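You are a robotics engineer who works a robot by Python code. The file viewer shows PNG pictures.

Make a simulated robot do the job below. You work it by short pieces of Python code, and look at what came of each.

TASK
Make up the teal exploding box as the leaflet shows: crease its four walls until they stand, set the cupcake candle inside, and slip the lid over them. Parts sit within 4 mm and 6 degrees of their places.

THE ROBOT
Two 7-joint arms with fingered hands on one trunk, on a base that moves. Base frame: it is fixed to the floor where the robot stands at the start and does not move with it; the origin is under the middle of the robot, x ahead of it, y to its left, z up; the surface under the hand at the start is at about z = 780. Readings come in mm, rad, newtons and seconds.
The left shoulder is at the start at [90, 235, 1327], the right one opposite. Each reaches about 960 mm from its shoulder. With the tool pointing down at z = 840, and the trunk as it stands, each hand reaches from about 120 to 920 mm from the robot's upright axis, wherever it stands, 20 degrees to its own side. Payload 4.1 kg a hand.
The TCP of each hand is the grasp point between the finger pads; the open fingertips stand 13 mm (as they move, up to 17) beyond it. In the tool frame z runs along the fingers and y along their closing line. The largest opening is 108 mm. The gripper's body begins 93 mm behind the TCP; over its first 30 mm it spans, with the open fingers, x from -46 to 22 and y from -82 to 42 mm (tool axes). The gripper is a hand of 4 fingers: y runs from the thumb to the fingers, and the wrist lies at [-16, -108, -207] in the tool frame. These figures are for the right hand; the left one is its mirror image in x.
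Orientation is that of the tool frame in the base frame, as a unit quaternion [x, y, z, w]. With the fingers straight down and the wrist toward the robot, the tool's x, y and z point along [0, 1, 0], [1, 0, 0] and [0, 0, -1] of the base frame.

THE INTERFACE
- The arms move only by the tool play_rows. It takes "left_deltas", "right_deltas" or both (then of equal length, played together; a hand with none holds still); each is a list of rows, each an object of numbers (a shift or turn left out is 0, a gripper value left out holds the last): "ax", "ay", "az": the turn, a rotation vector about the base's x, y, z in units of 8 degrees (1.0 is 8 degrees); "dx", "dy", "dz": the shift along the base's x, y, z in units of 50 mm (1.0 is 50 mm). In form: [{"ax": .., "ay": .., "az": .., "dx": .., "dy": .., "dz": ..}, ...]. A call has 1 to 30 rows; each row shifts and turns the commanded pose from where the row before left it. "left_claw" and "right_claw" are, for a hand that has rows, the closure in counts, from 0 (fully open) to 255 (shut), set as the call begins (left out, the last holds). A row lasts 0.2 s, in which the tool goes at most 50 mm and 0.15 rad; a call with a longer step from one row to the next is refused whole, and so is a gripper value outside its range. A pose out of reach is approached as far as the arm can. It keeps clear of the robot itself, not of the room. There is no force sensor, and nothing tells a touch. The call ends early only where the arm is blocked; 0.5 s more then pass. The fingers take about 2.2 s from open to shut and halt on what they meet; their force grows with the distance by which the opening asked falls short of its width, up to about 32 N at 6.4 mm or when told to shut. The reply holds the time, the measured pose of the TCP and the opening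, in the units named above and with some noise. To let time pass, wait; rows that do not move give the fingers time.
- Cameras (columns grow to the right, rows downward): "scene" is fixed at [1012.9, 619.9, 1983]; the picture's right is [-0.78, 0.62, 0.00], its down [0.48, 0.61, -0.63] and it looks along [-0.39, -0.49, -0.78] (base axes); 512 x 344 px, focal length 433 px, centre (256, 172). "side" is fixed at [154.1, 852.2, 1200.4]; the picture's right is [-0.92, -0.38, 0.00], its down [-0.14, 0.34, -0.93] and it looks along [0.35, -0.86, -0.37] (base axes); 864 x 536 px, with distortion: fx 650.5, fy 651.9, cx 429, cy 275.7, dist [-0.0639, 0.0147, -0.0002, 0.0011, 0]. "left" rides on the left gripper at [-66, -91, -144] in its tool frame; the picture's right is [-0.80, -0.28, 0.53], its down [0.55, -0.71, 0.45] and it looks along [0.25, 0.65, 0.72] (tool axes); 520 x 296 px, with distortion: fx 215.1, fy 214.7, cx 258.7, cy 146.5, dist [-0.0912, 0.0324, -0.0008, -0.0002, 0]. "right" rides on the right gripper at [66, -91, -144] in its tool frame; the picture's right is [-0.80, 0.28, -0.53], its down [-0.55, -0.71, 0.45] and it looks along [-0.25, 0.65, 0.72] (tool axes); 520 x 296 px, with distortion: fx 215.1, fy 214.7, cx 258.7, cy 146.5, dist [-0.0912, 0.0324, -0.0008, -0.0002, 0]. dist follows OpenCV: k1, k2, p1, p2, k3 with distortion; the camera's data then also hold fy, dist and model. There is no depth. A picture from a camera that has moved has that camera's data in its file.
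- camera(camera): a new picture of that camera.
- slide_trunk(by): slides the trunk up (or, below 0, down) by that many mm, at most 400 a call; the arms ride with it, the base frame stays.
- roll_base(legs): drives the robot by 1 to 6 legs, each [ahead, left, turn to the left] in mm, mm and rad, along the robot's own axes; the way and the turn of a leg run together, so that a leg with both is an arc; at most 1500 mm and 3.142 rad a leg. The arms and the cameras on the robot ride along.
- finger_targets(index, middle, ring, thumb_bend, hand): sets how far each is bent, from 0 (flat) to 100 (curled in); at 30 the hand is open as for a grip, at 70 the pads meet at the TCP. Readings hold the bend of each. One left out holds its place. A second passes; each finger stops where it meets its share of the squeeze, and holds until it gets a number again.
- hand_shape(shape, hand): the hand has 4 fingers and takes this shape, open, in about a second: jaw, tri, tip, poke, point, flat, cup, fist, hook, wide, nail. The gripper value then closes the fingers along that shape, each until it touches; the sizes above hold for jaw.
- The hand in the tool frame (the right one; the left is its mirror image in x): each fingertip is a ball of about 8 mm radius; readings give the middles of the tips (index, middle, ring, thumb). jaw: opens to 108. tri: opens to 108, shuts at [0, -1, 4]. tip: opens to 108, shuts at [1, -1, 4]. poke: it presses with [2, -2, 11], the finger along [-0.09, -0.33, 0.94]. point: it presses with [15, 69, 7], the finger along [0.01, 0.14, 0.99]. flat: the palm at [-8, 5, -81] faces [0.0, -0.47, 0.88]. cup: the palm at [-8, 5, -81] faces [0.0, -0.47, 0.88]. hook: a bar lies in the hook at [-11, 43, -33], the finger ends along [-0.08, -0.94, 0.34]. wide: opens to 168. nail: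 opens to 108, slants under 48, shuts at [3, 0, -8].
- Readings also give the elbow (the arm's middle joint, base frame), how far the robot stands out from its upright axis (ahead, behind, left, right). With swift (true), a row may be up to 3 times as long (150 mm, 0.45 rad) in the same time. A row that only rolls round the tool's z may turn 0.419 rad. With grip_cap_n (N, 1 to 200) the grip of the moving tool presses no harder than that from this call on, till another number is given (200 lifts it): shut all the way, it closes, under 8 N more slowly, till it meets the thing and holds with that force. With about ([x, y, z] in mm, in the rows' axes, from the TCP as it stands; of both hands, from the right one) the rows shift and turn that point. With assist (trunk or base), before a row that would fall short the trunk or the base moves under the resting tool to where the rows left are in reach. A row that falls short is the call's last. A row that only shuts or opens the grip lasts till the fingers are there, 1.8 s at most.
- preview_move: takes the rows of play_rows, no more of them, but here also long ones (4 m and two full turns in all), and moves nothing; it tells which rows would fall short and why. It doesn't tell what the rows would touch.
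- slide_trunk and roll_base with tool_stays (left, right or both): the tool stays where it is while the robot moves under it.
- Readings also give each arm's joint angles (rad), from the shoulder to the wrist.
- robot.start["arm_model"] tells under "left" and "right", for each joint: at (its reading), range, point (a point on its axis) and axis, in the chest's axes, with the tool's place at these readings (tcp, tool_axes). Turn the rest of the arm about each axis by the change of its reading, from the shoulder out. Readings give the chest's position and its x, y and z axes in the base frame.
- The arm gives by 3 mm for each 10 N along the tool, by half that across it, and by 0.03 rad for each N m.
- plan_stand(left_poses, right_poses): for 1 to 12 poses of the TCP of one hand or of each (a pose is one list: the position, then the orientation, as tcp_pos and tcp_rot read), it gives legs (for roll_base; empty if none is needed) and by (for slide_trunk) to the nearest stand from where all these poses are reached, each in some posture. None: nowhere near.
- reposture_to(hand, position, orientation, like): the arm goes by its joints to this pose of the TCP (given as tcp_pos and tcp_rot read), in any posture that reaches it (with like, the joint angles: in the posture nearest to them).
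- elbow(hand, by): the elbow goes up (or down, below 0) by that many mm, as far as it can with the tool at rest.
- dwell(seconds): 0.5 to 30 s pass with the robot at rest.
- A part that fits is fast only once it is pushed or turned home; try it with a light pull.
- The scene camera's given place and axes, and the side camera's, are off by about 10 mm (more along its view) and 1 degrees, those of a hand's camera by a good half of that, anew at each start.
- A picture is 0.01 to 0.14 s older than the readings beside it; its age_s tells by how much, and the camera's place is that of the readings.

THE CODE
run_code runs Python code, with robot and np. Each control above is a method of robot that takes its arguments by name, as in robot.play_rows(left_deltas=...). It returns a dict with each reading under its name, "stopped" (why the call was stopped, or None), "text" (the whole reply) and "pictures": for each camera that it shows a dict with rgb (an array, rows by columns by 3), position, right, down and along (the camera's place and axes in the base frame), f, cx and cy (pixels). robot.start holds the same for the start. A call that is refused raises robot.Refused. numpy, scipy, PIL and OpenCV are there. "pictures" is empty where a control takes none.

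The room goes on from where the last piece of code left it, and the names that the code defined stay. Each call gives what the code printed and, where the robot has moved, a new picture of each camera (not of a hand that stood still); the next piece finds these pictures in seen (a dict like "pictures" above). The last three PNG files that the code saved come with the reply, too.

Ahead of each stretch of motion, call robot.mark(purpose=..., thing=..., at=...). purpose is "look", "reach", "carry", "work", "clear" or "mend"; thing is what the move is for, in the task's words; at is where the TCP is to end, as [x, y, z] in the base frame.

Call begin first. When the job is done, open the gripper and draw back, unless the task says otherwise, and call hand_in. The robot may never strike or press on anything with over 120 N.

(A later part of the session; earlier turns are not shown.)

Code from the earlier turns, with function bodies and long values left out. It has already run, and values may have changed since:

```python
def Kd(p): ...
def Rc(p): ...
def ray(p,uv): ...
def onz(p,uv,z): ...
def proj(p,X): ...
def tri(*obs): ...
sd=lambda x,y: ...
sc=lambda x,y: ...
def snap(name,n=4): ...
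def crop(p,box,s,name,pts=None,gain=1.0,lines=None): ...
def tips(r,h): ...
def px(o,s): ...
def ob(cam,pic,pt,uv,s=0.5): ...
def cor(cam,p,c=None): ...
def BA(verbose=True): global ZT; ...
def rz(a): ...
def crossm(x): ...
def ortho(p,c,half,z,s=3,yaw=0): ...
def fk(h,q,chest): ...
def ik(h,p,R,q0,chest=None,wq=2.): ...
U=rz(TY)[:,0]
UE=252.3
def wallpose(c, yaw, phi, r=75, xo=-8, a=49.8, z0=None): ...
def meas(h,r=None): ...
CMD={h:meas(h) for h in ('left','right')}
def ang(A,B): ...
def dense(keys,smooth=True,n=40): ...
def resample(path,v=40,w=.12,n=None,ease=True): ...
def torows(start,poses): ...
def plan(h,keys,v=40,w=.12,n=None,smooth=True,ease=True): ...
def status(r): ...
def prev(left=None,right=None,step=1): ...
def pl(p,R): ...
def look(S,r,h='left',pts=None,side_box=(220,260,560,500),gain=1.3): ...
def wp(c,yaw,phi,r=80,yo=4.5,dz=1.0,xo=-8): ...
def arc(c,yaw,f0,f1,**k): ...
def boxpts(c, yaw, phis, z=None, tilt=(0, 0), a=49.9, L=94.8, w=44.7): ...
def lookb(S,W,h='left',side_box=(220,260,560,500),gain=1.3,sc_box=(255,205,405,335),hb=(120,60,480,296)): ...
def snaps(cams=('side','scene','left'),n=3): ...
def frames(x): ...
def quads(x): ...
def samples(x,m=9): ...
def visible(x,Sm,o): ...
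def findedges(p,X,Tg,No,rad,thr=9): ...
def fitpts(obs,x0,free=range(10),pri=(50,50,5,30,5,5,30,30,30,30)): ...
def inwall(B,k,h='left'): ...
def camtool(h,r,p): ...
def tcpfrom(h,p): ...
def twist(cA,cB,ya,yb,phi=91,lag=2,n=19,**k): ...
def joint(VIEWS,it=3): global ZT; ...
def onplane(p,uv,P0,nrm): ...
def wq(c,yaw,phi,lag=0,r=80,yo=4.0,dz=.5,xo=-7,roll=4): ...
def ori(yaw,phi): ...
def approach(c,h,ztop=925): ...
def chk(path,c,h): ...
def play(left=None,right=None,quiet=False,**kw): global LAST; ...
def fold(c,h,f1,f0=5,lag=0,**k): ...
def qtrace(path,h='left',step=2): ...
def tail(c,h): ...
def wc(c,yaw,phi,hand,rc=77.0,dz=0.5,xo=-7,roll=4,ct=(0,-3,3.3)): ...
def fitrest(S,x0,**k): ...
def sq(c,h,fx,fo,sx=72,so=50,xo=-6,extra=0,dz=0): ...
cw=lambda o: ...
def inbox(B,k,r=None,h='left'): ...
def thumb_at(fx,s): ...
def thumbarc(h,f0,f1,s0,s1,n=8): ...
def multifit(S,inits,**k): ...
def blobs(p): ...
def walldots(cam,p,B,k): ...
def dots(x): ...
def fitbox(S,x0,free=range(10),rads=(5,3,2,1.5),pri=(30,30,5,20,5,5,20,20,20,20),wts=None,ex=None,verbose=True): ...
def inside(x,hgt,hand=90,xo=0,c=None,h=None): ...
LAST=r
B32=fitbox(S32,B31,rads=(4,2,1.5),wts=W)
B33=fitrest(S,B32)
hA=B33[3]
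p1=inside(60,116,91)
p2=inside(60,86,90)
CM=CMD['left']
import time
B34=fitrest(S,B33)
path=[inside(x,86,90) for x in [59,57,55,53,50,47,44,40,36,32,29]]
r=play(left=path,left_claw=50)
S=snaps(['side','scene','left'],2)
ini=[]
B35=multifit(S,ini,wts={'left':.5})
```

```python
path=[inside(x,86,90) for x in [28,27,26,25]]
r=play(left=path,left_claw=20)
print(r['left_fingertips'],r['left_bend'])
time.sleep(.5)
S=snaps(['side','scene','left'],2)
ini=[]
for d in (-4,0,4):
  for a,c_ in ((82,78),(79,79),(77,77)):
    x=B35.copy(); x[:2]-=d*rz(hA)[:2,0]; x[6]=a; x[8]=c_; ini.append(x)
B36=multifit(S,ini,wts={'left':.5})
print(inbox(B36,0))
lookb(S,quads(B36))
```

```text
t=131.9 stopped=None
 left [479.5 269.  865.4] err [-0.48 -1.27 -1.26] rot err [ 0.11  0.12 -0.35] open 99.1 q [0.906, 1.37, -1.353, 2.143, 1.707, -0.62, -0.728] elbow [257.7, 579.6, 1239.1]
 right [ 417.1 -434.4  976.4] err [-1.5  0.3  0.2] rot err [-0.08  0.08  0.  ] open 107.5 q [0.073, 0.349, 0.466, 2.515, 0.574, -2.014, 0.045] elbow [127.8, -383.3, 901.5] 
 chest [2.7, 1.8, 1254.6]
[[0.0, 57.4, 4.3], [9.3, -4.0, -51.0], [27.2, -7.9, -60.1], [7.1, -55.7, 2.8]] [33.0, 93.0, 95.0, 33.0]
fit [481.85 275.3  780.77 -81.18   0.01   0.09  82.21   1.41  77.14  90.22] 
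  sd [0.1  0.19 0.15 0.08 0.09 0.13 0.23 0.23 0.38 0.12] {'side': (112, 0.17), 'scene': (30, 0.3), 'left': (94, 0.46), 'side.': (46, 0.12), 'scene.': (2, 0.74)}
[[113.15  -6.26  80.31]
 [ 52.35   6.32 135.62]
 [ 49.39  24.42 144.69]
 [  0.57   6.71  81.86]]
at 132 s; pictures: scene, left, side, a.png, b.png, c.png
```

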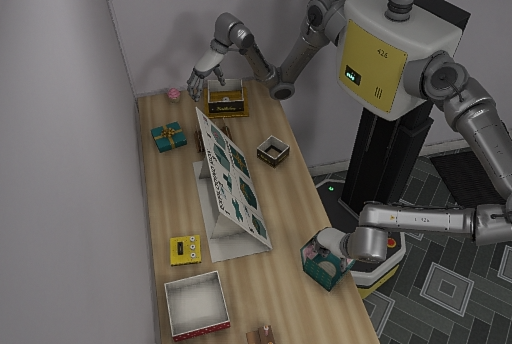

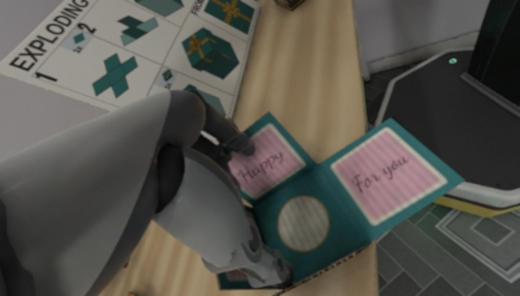

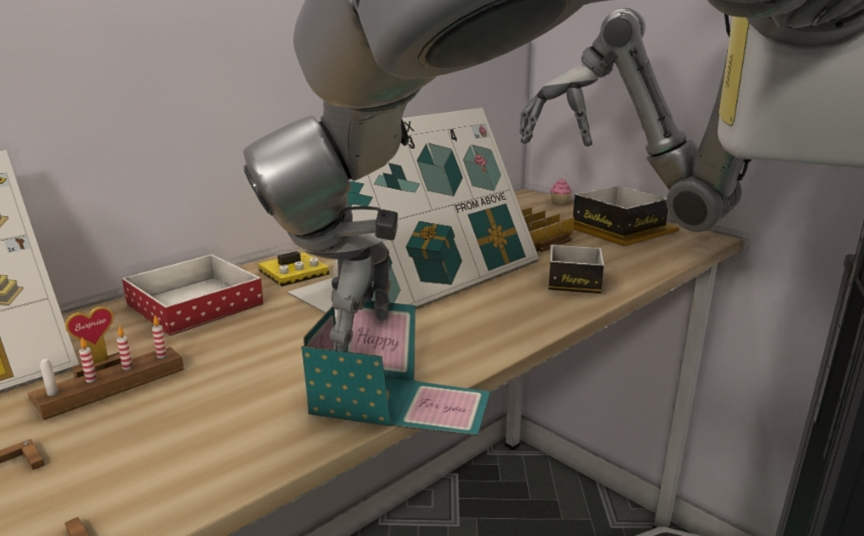

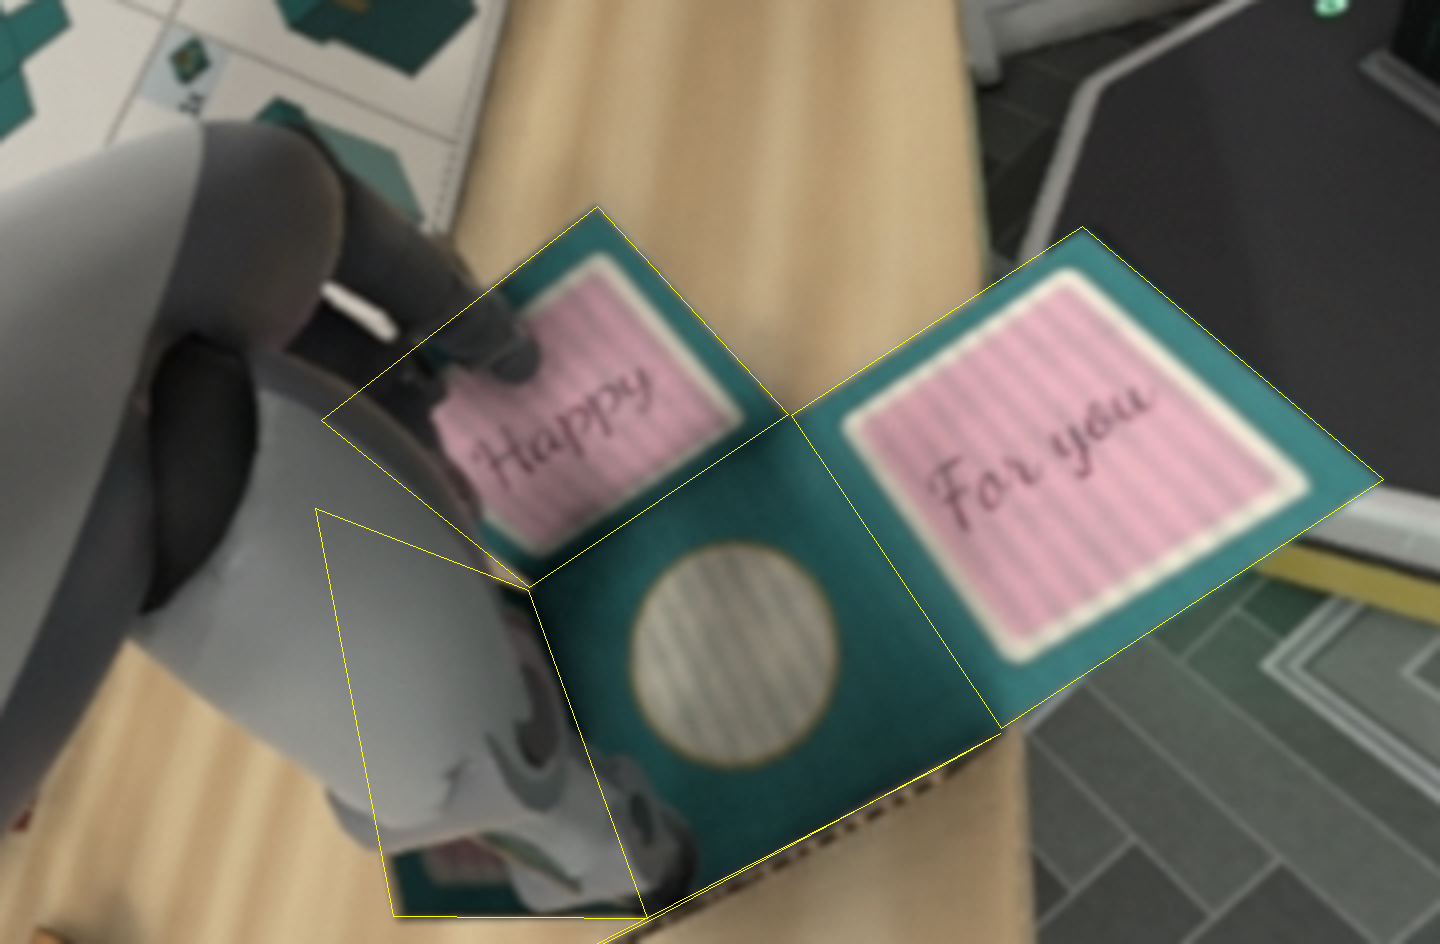

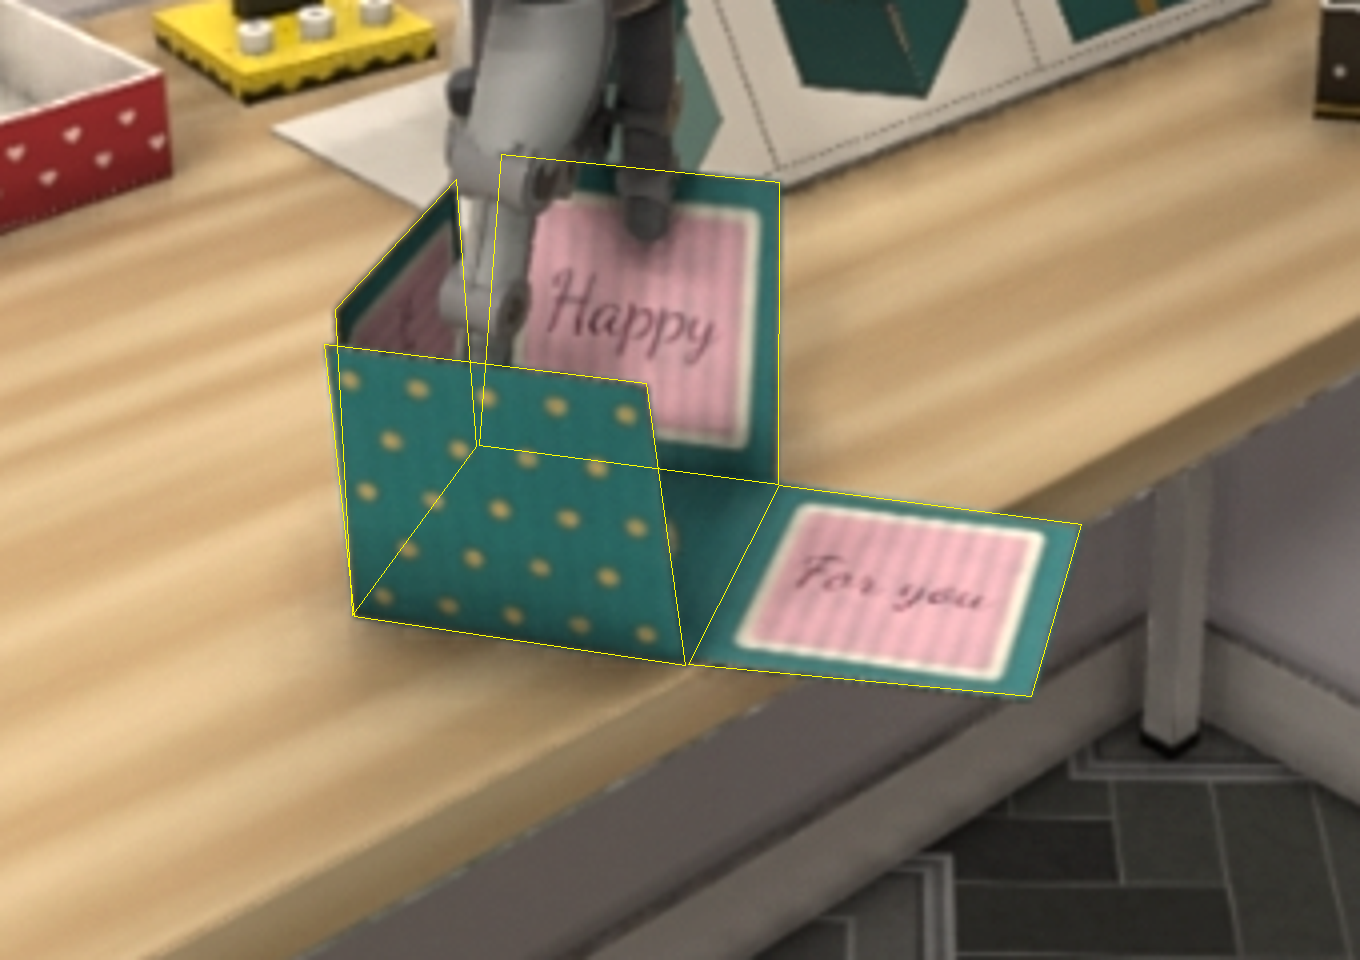

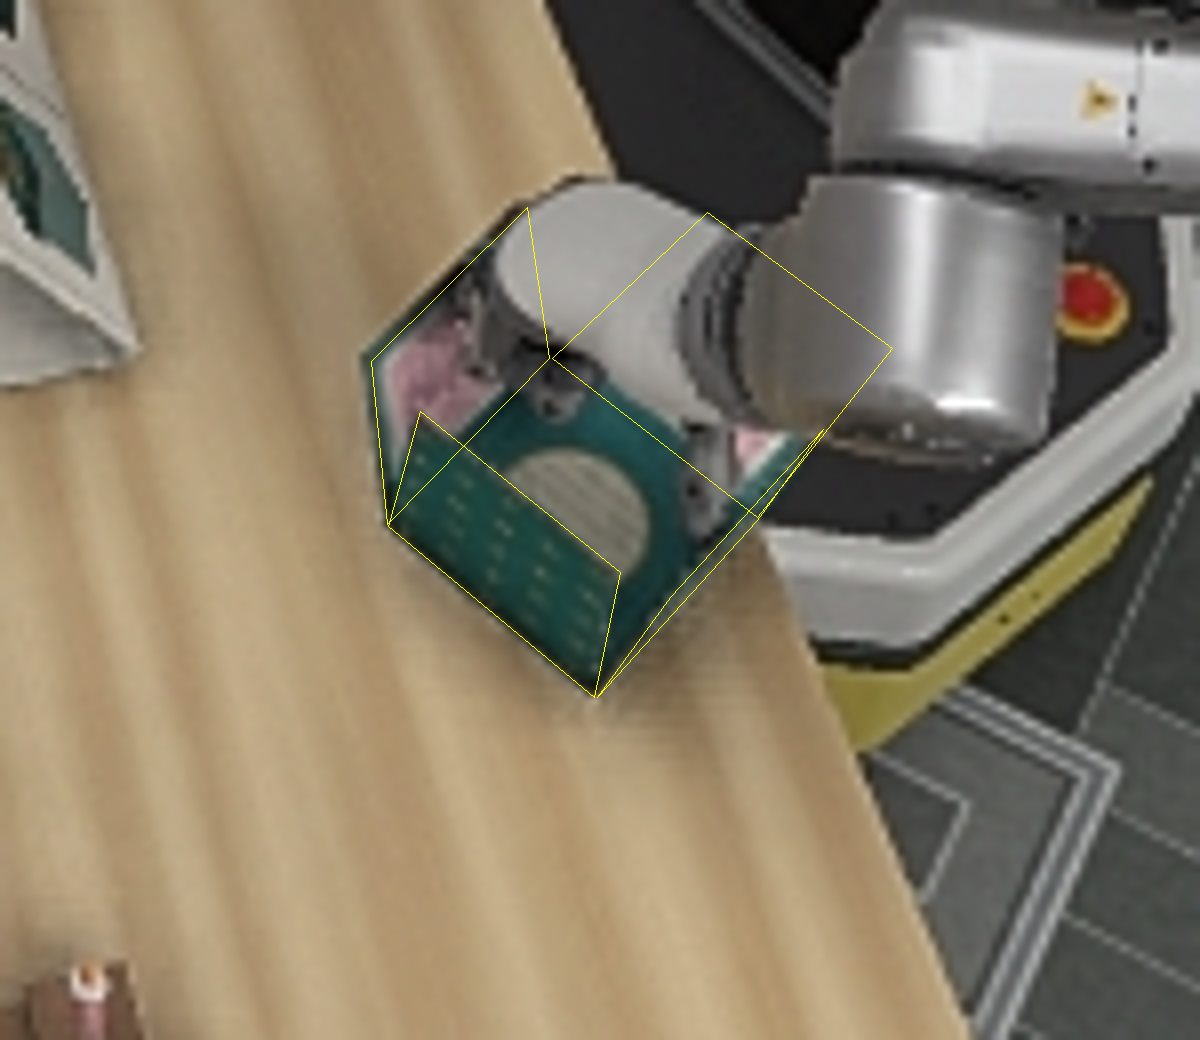

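```python
p0,R0=CMD['left']; th=np.array([7.1,-55.7,2.8]); T=p0+R0@th
path=[(T-ori(hA,a)@th,ori(hA,a)) for a in (91,92.3,93.6,94.5)]
r=play(left=path)
print(r['left_fingertips'],r['left_bend'])
time.sleep(.5)
S=snaps(['side','scene','left'],2)
ini=[]
for d in (-5,-2,0):
  for a,c_ in ((82,78),(79,79),(77,80)):
    x=B36.copy(); x[:2]-=d*rz(hA)[:2,0]; x[6]=a; x[8]=c_; ini.append(x)
B37=multifit(S,ini,wts={'left':.5})
print(inbox(B37,0))
lookb(S,quads(B37))
```

```text
t=133.2 stopped=None
 left [479.1 271.2 861.1] err [-0.89  0.98 -1.18] rot err [-0.36 -0.14 -0.12] open 99.2 q [0.927, 1.354, -1.384, 2.164, 1.581, -0.656, -0.607] elbow [262.9, 578.1, 1235.0]
 right [ 417.  -434.5  976.4] err [-1.6  0.2  0.2] rot err [-0.08  0.08  0.  ] open 107.5 q [0.073, 0.349, 0.466, 2.515, 0.574, -2.014, 0.045] elbow [127.8, -383.3, 901.5] 
 chest [2.6, 1.8, 1254.6]
[[0.0, 57.4, 4.3], [9.3, -4.0, -51.0], [27.2, -7.9, -60.1], [6.7, -56.6, 2.6]] [32.0, 93.0, 95.0, 33.0]
fit [481.98 276.22 780.17 -80.46  -0.03   0.08  81.73   0.95  74.4   90.27] 
  sd [0.1  0.17 0.15 0.08 0.09 0.12 0.23 0.23 0.42 0.11] {'side': (114, 0.18), 'scene': (35, 0.07), 'left': (92, 0.5), 'side.': (46, 0.1), 'scene.': (2, 0.77)}
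[[111.3   -7.13  72.59]
 [ 54.62   5.48 132.11]
 [ 52.46  23.52 141.51]
 [ -1.68   6.4   82.36]]
at 133 s; pictures: scene, left, side, a.png, b.png, c.png
```

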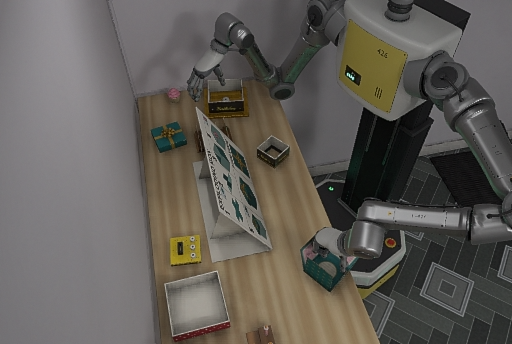

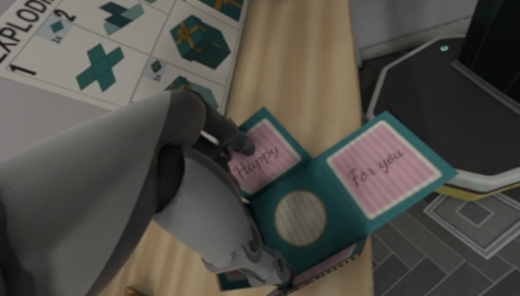

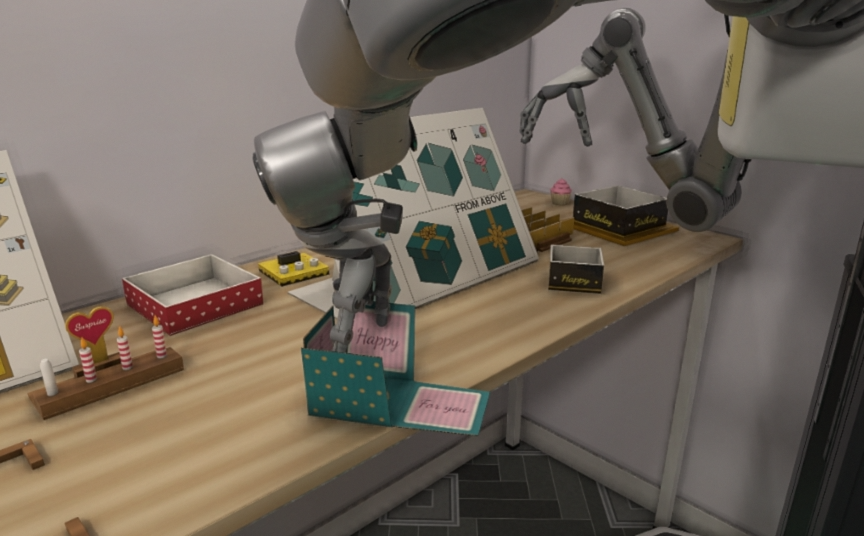

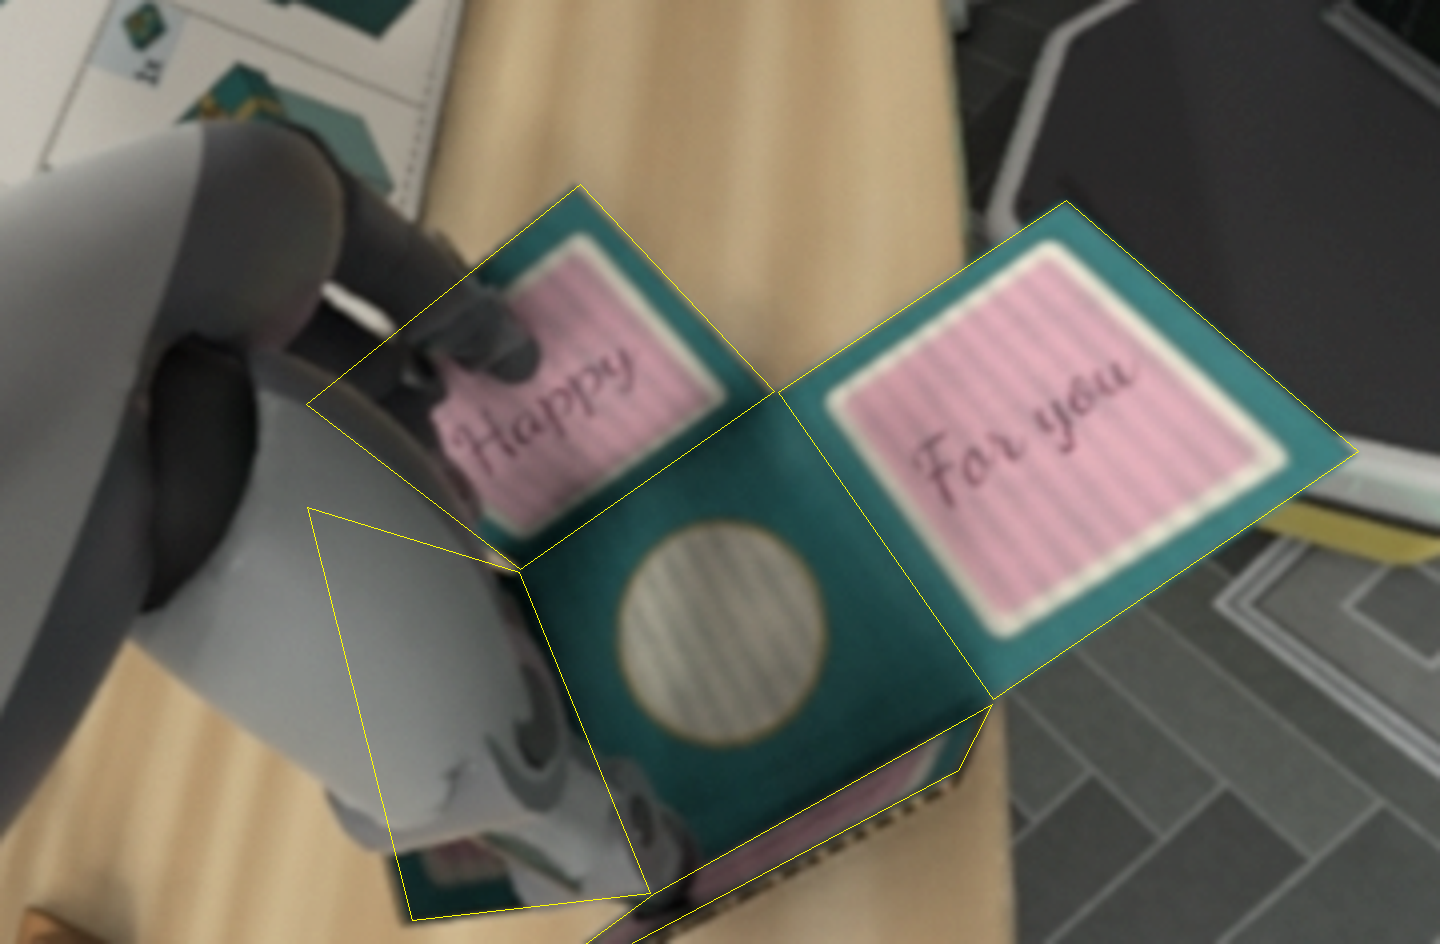

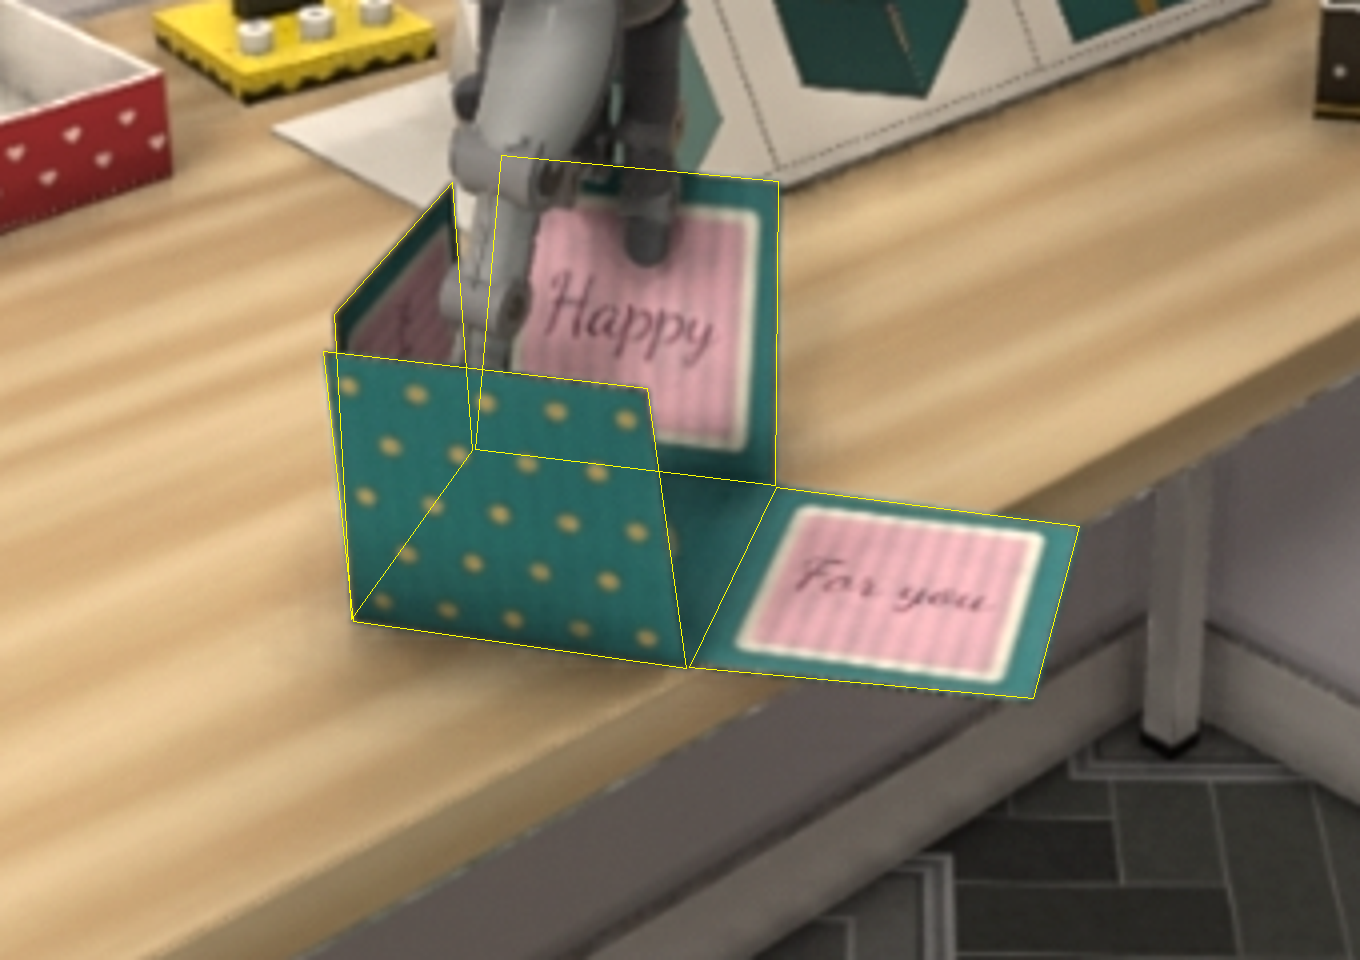

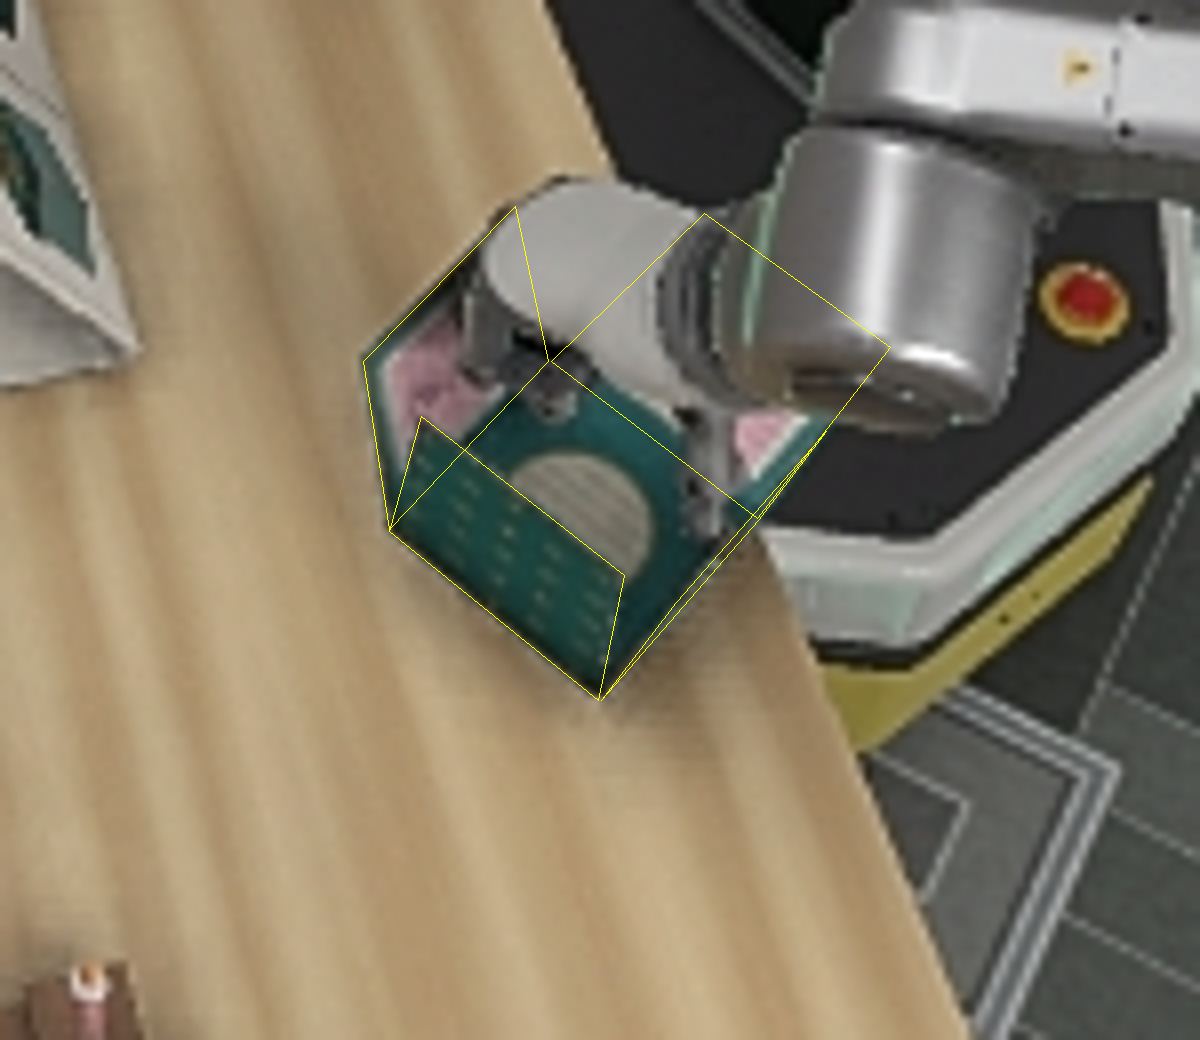

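```python
p0,R0=CMD['left']; ix=np.array([0,57.4,4.3]); T=p0+R0@ix; nA=rz(hA)[:,0]
path=[(T-ori(hA,a)@ix-d*nA,ori(hA,a)) for a,d in ((93.8,.5),(93,1.5),(92.2,2.6),(91.5,3.5))]
r=play(left=path)
print(r['left_fingertips'],r['left_bend'])
time.sleep(.5)
S=snaps(['side','scene','left'],2)
ini=[]
for d in (0,3):
  for a,c_ in ((82,74),(79,77),(77,77),(80,75)):
    x=B37.copy(); x[:2]-=d*rz(hA)[:2,0]; x[6]=a; x[8]=c_; ini.append(x)
B38=multifit(S,ini,wts={'left':.5})
print(inbox(B38,0))
lookb(S,quads(B38))
```

```text
t=134.4 stopped=None
 left [479.  273.1 858.2] err [-0.57 -0.98 -1.09] rot err [-0.12 -0.09 -0.13] open 99.2 q [0.901, 1.36, -1.365, 2.138, 1.665, -0.621, -0.703] elbow [258.1, 579.1, 1232.9]
 right [ 417.  -434.4  976.5] err [-1.6  0.3  0.3] rot err [-0.08  0.08  0.  ] open 107.5 q [0.073, 0.349, 0.466, 2.515, 0.574, -2.014, 0.045] elbow [127.8, -383.3, 901.5] 
 chest [2.7, 1.9, 1254.6]
[[0.0, 57.4, 4.3], [9.3, -4.0, -51.0], [27.2, -7.9, -60.1], [6.7, -56.6, 2.6]] [32.0, 93.0, 95.0, 33.0]
fit [482.16 278.04 779.88 -79.88  -0.11   0.03  81.35   1.19  73.79  90.13] 
  sd [0.1  0.17 0.14 0.08 0.09 0.12 0.22 0.25 0.44 0.11] {'side': (110, 0.15), 'scene': (29, 0.14), 'left': (88, 0.23), 'side.': (46, 0.12), 'scene.': (2, 0.43)}
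[[111.51  -8.15  72.66]
 [ 52.22   5.19 129.42]
 [ 49.81  23.27 138.67]
 [ -1.67   6.56  77.07]]
at 134 s; pictures: scene, left, side, a.png, b.png, c.png
```

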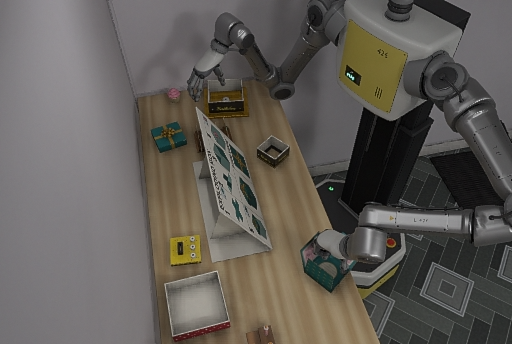

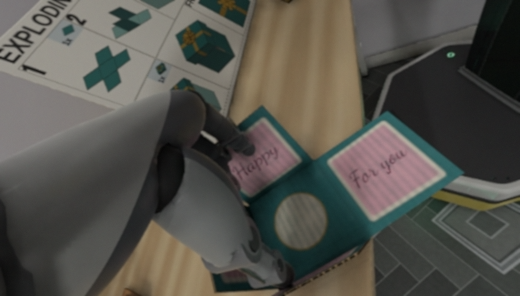

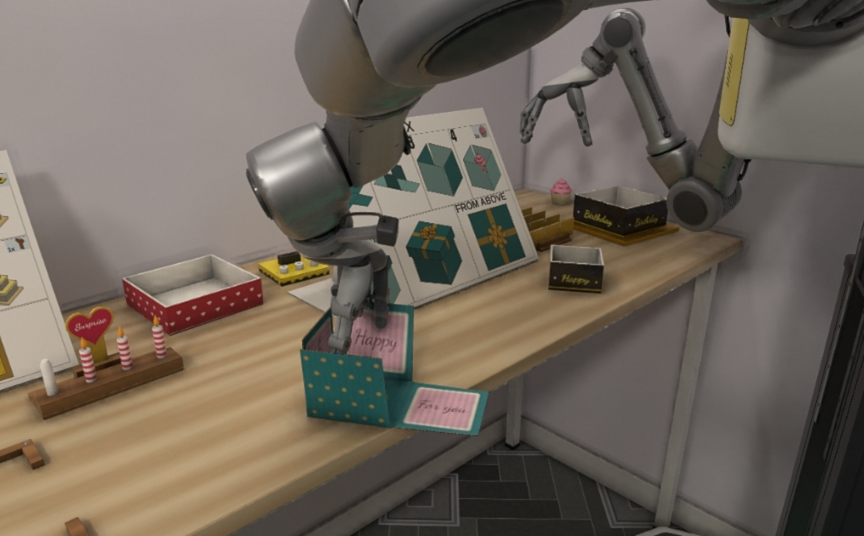

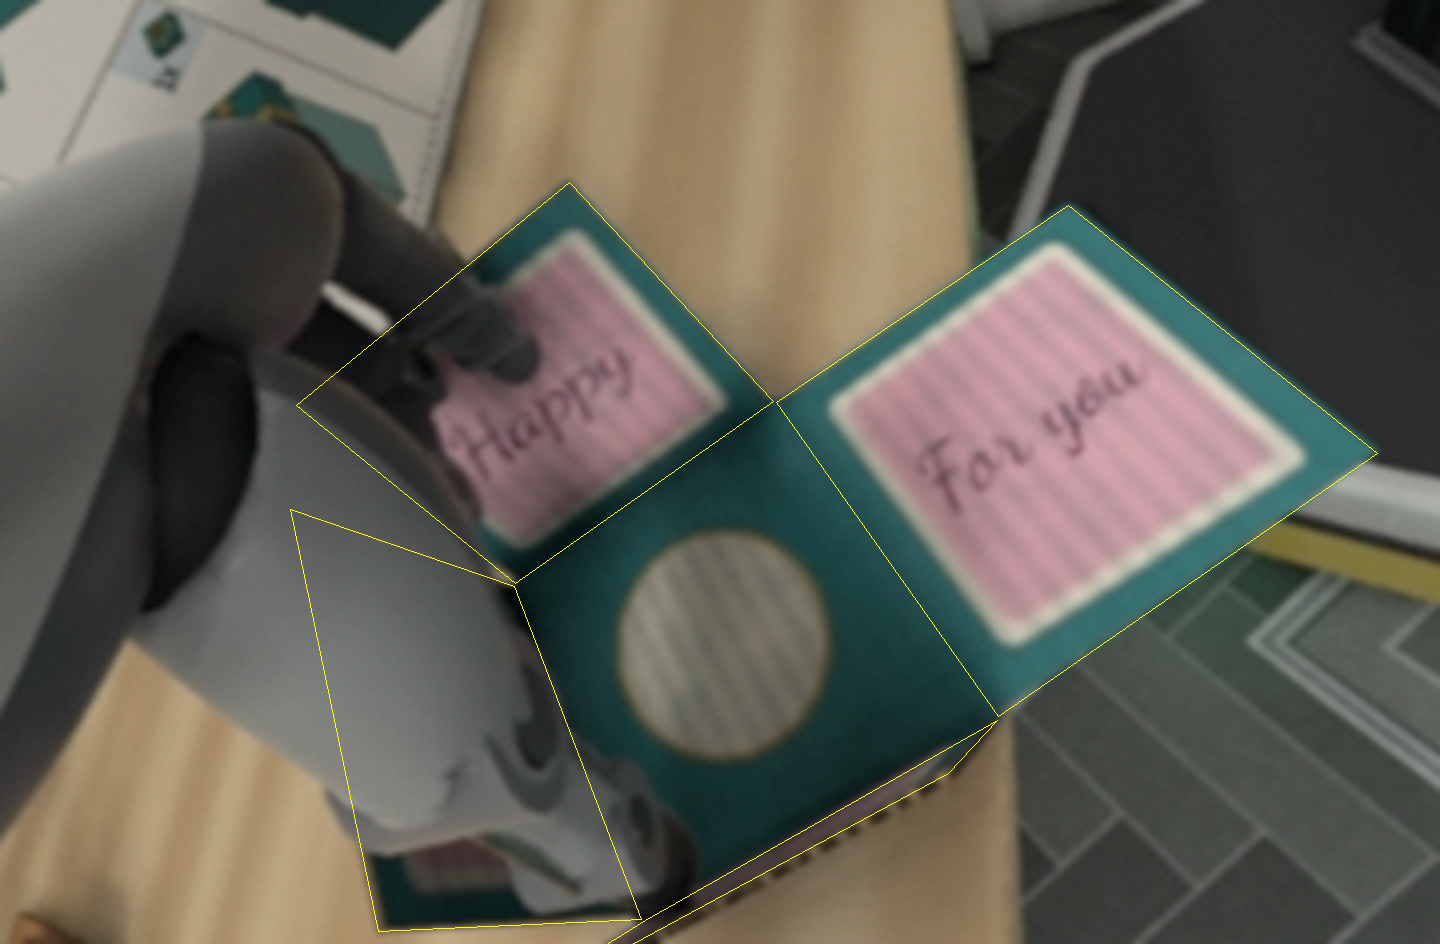

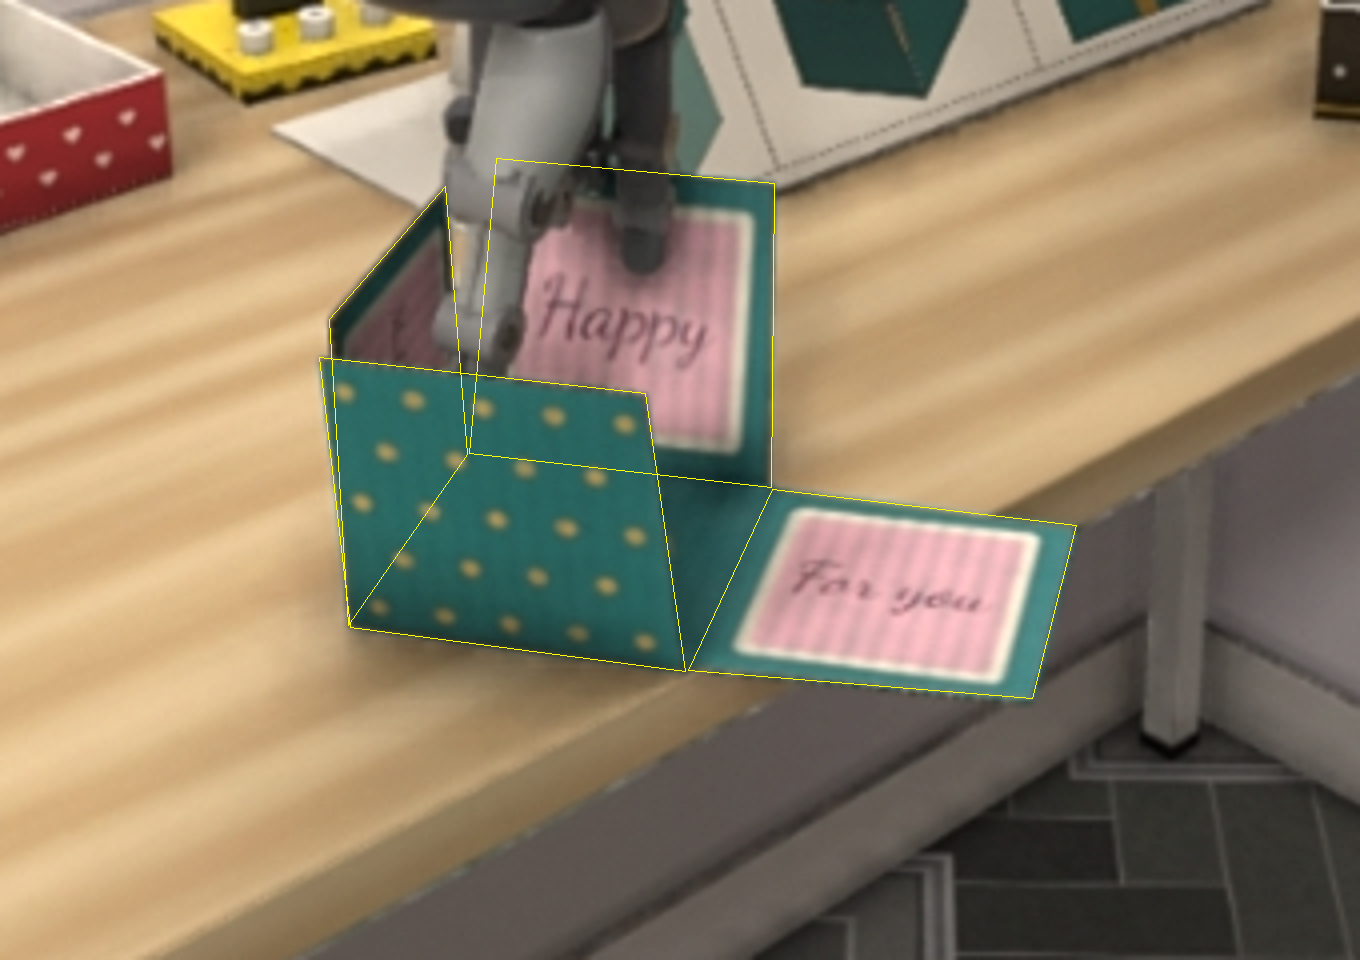

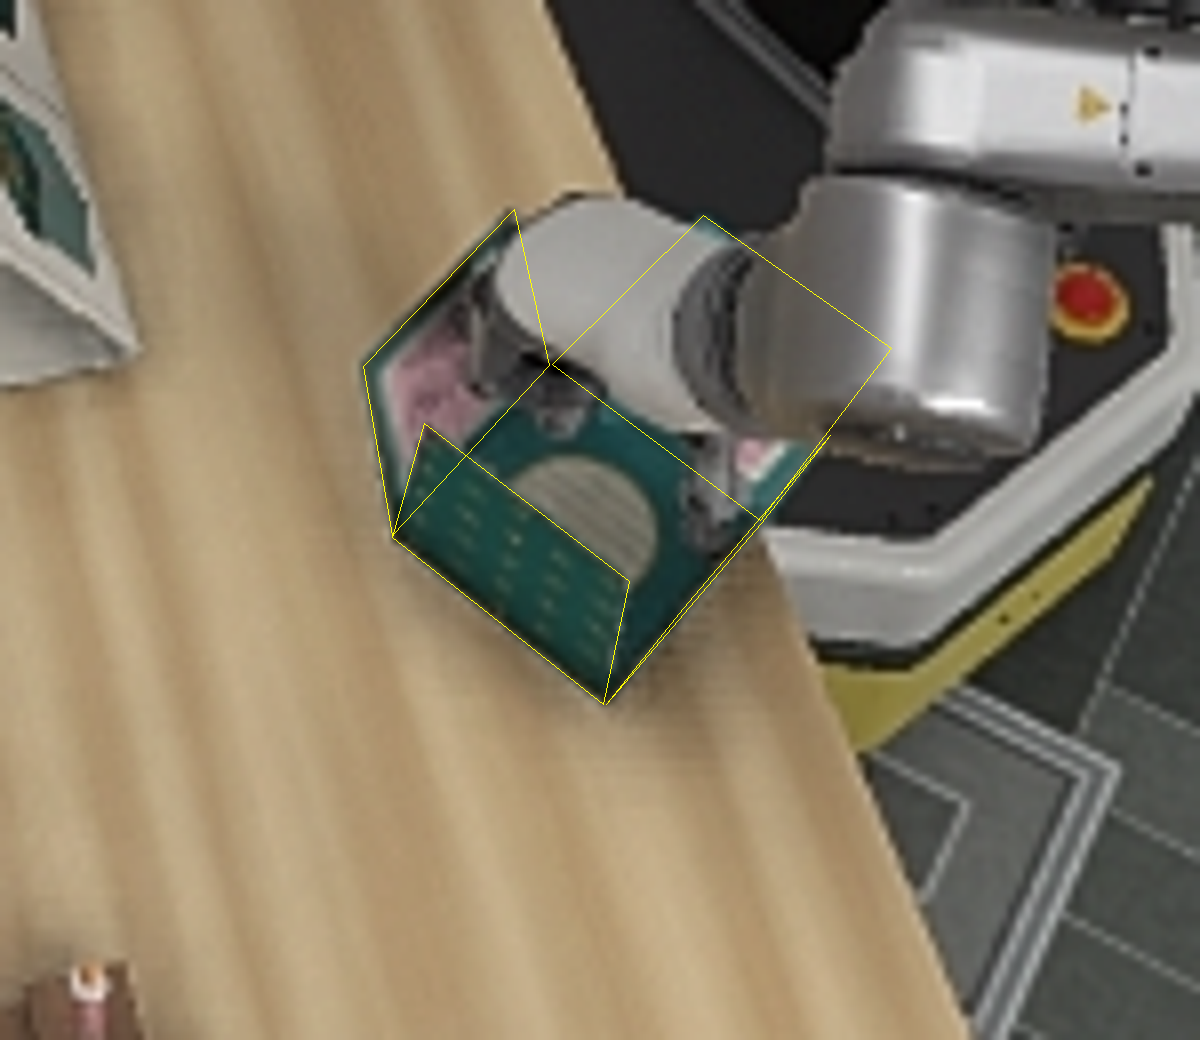

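```python
p0,R0=CMD['left']
path=[(p0+d*nA+[0,0,z],R0) for d,z in ((3,0),(6,0),(8,0.5),(8,1),(8,2),(8,3))]
r=play(left=path,left_claw=135)
print(r['left_fingertips'],r['left_bend'])
time.sleep(.7)
S=snaps(['side','scene','left'],2)
ini=[]
for d in (-8,-4,0):
  for a,c_ in ((98,90),(94,87),(92,91),(96,88)):
    x=B38.copy(); x[:2]-=d*rz(hA)[:2,0]; x[6]=a; x[8]=c_; ini.append(x)
B39=multifit(S,ini,wts={'left':.5}); B39=fitrest(S,B39)
print(inbox(B39,0), B39[:2]@U[:2]-UE)
lookb(S,quads(B39))
```

```text
t=136.0 stopped=None
 left [480.1 266.5 859.4] err [-0.33  0.38 -2.89] rot err [-0.12 -0.09 -0.01] open 50.0 q [0.906, 1.353, -1.365, 2.149, 1.644, -0.623, -0.674] elbow [261.0, 576.8, 1234.3]
 right [ 417.1 -434.5  976.4] err [-1.5  0.2  0.2] rot err [-0.08  0.08  0.  ] open 107.5 q [0.073, 0.349, 0.466, 2.515, 0.574, -2.014, 0.045] elbow [127.8, -383.3, 901.5] 
 chest [2.8, 1.8, 1254.6]
[[0.0, 29.1, 4.0], [8.5, -4.7, -51.8], [26.6, -8.0, -60.8], [2.3, -33.9, 3.1]] [54.0, 94.0, 96.0, 50.0]
fit [481.78 279.4  780.69 -79.61  -0.02   0.25  91.14   1.25  80.06  90.35] 
  sd [0.09 0.15 0.14 0.07 0.09 0.12 0.23 0.24 0.33 0.11] {'side': (105, 0.13), 'scene': (43, 0.22), 'left': (91, 0.23), 'side.': (46, 0.1), 'scene.': (2, 0.81)}
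fit [481.86 279.21 780.66 -79.7    0.     0.    91.54   1.23  80.21  90.36] 
  sd [0.06 0.11 0.   0.06 0.   0.   0.14 0.18 0.33 0.1 ] {'side': (103, 0.1), 'scene': (42, 0.2), 'left': (91, 0.25), 'side.': (46, 0.12), 'scene.': (2, 0.81)}
[[ 91.2   -6.08  74.04]
 [ 59.44   4.65 130.65]
 [ 57.66  22.91 139.75]
 [ 28.57   0.72  76.46]] 71.9737525086532
at 136 s; pictures: scene, left, side, a.png, b.png, c.png
```

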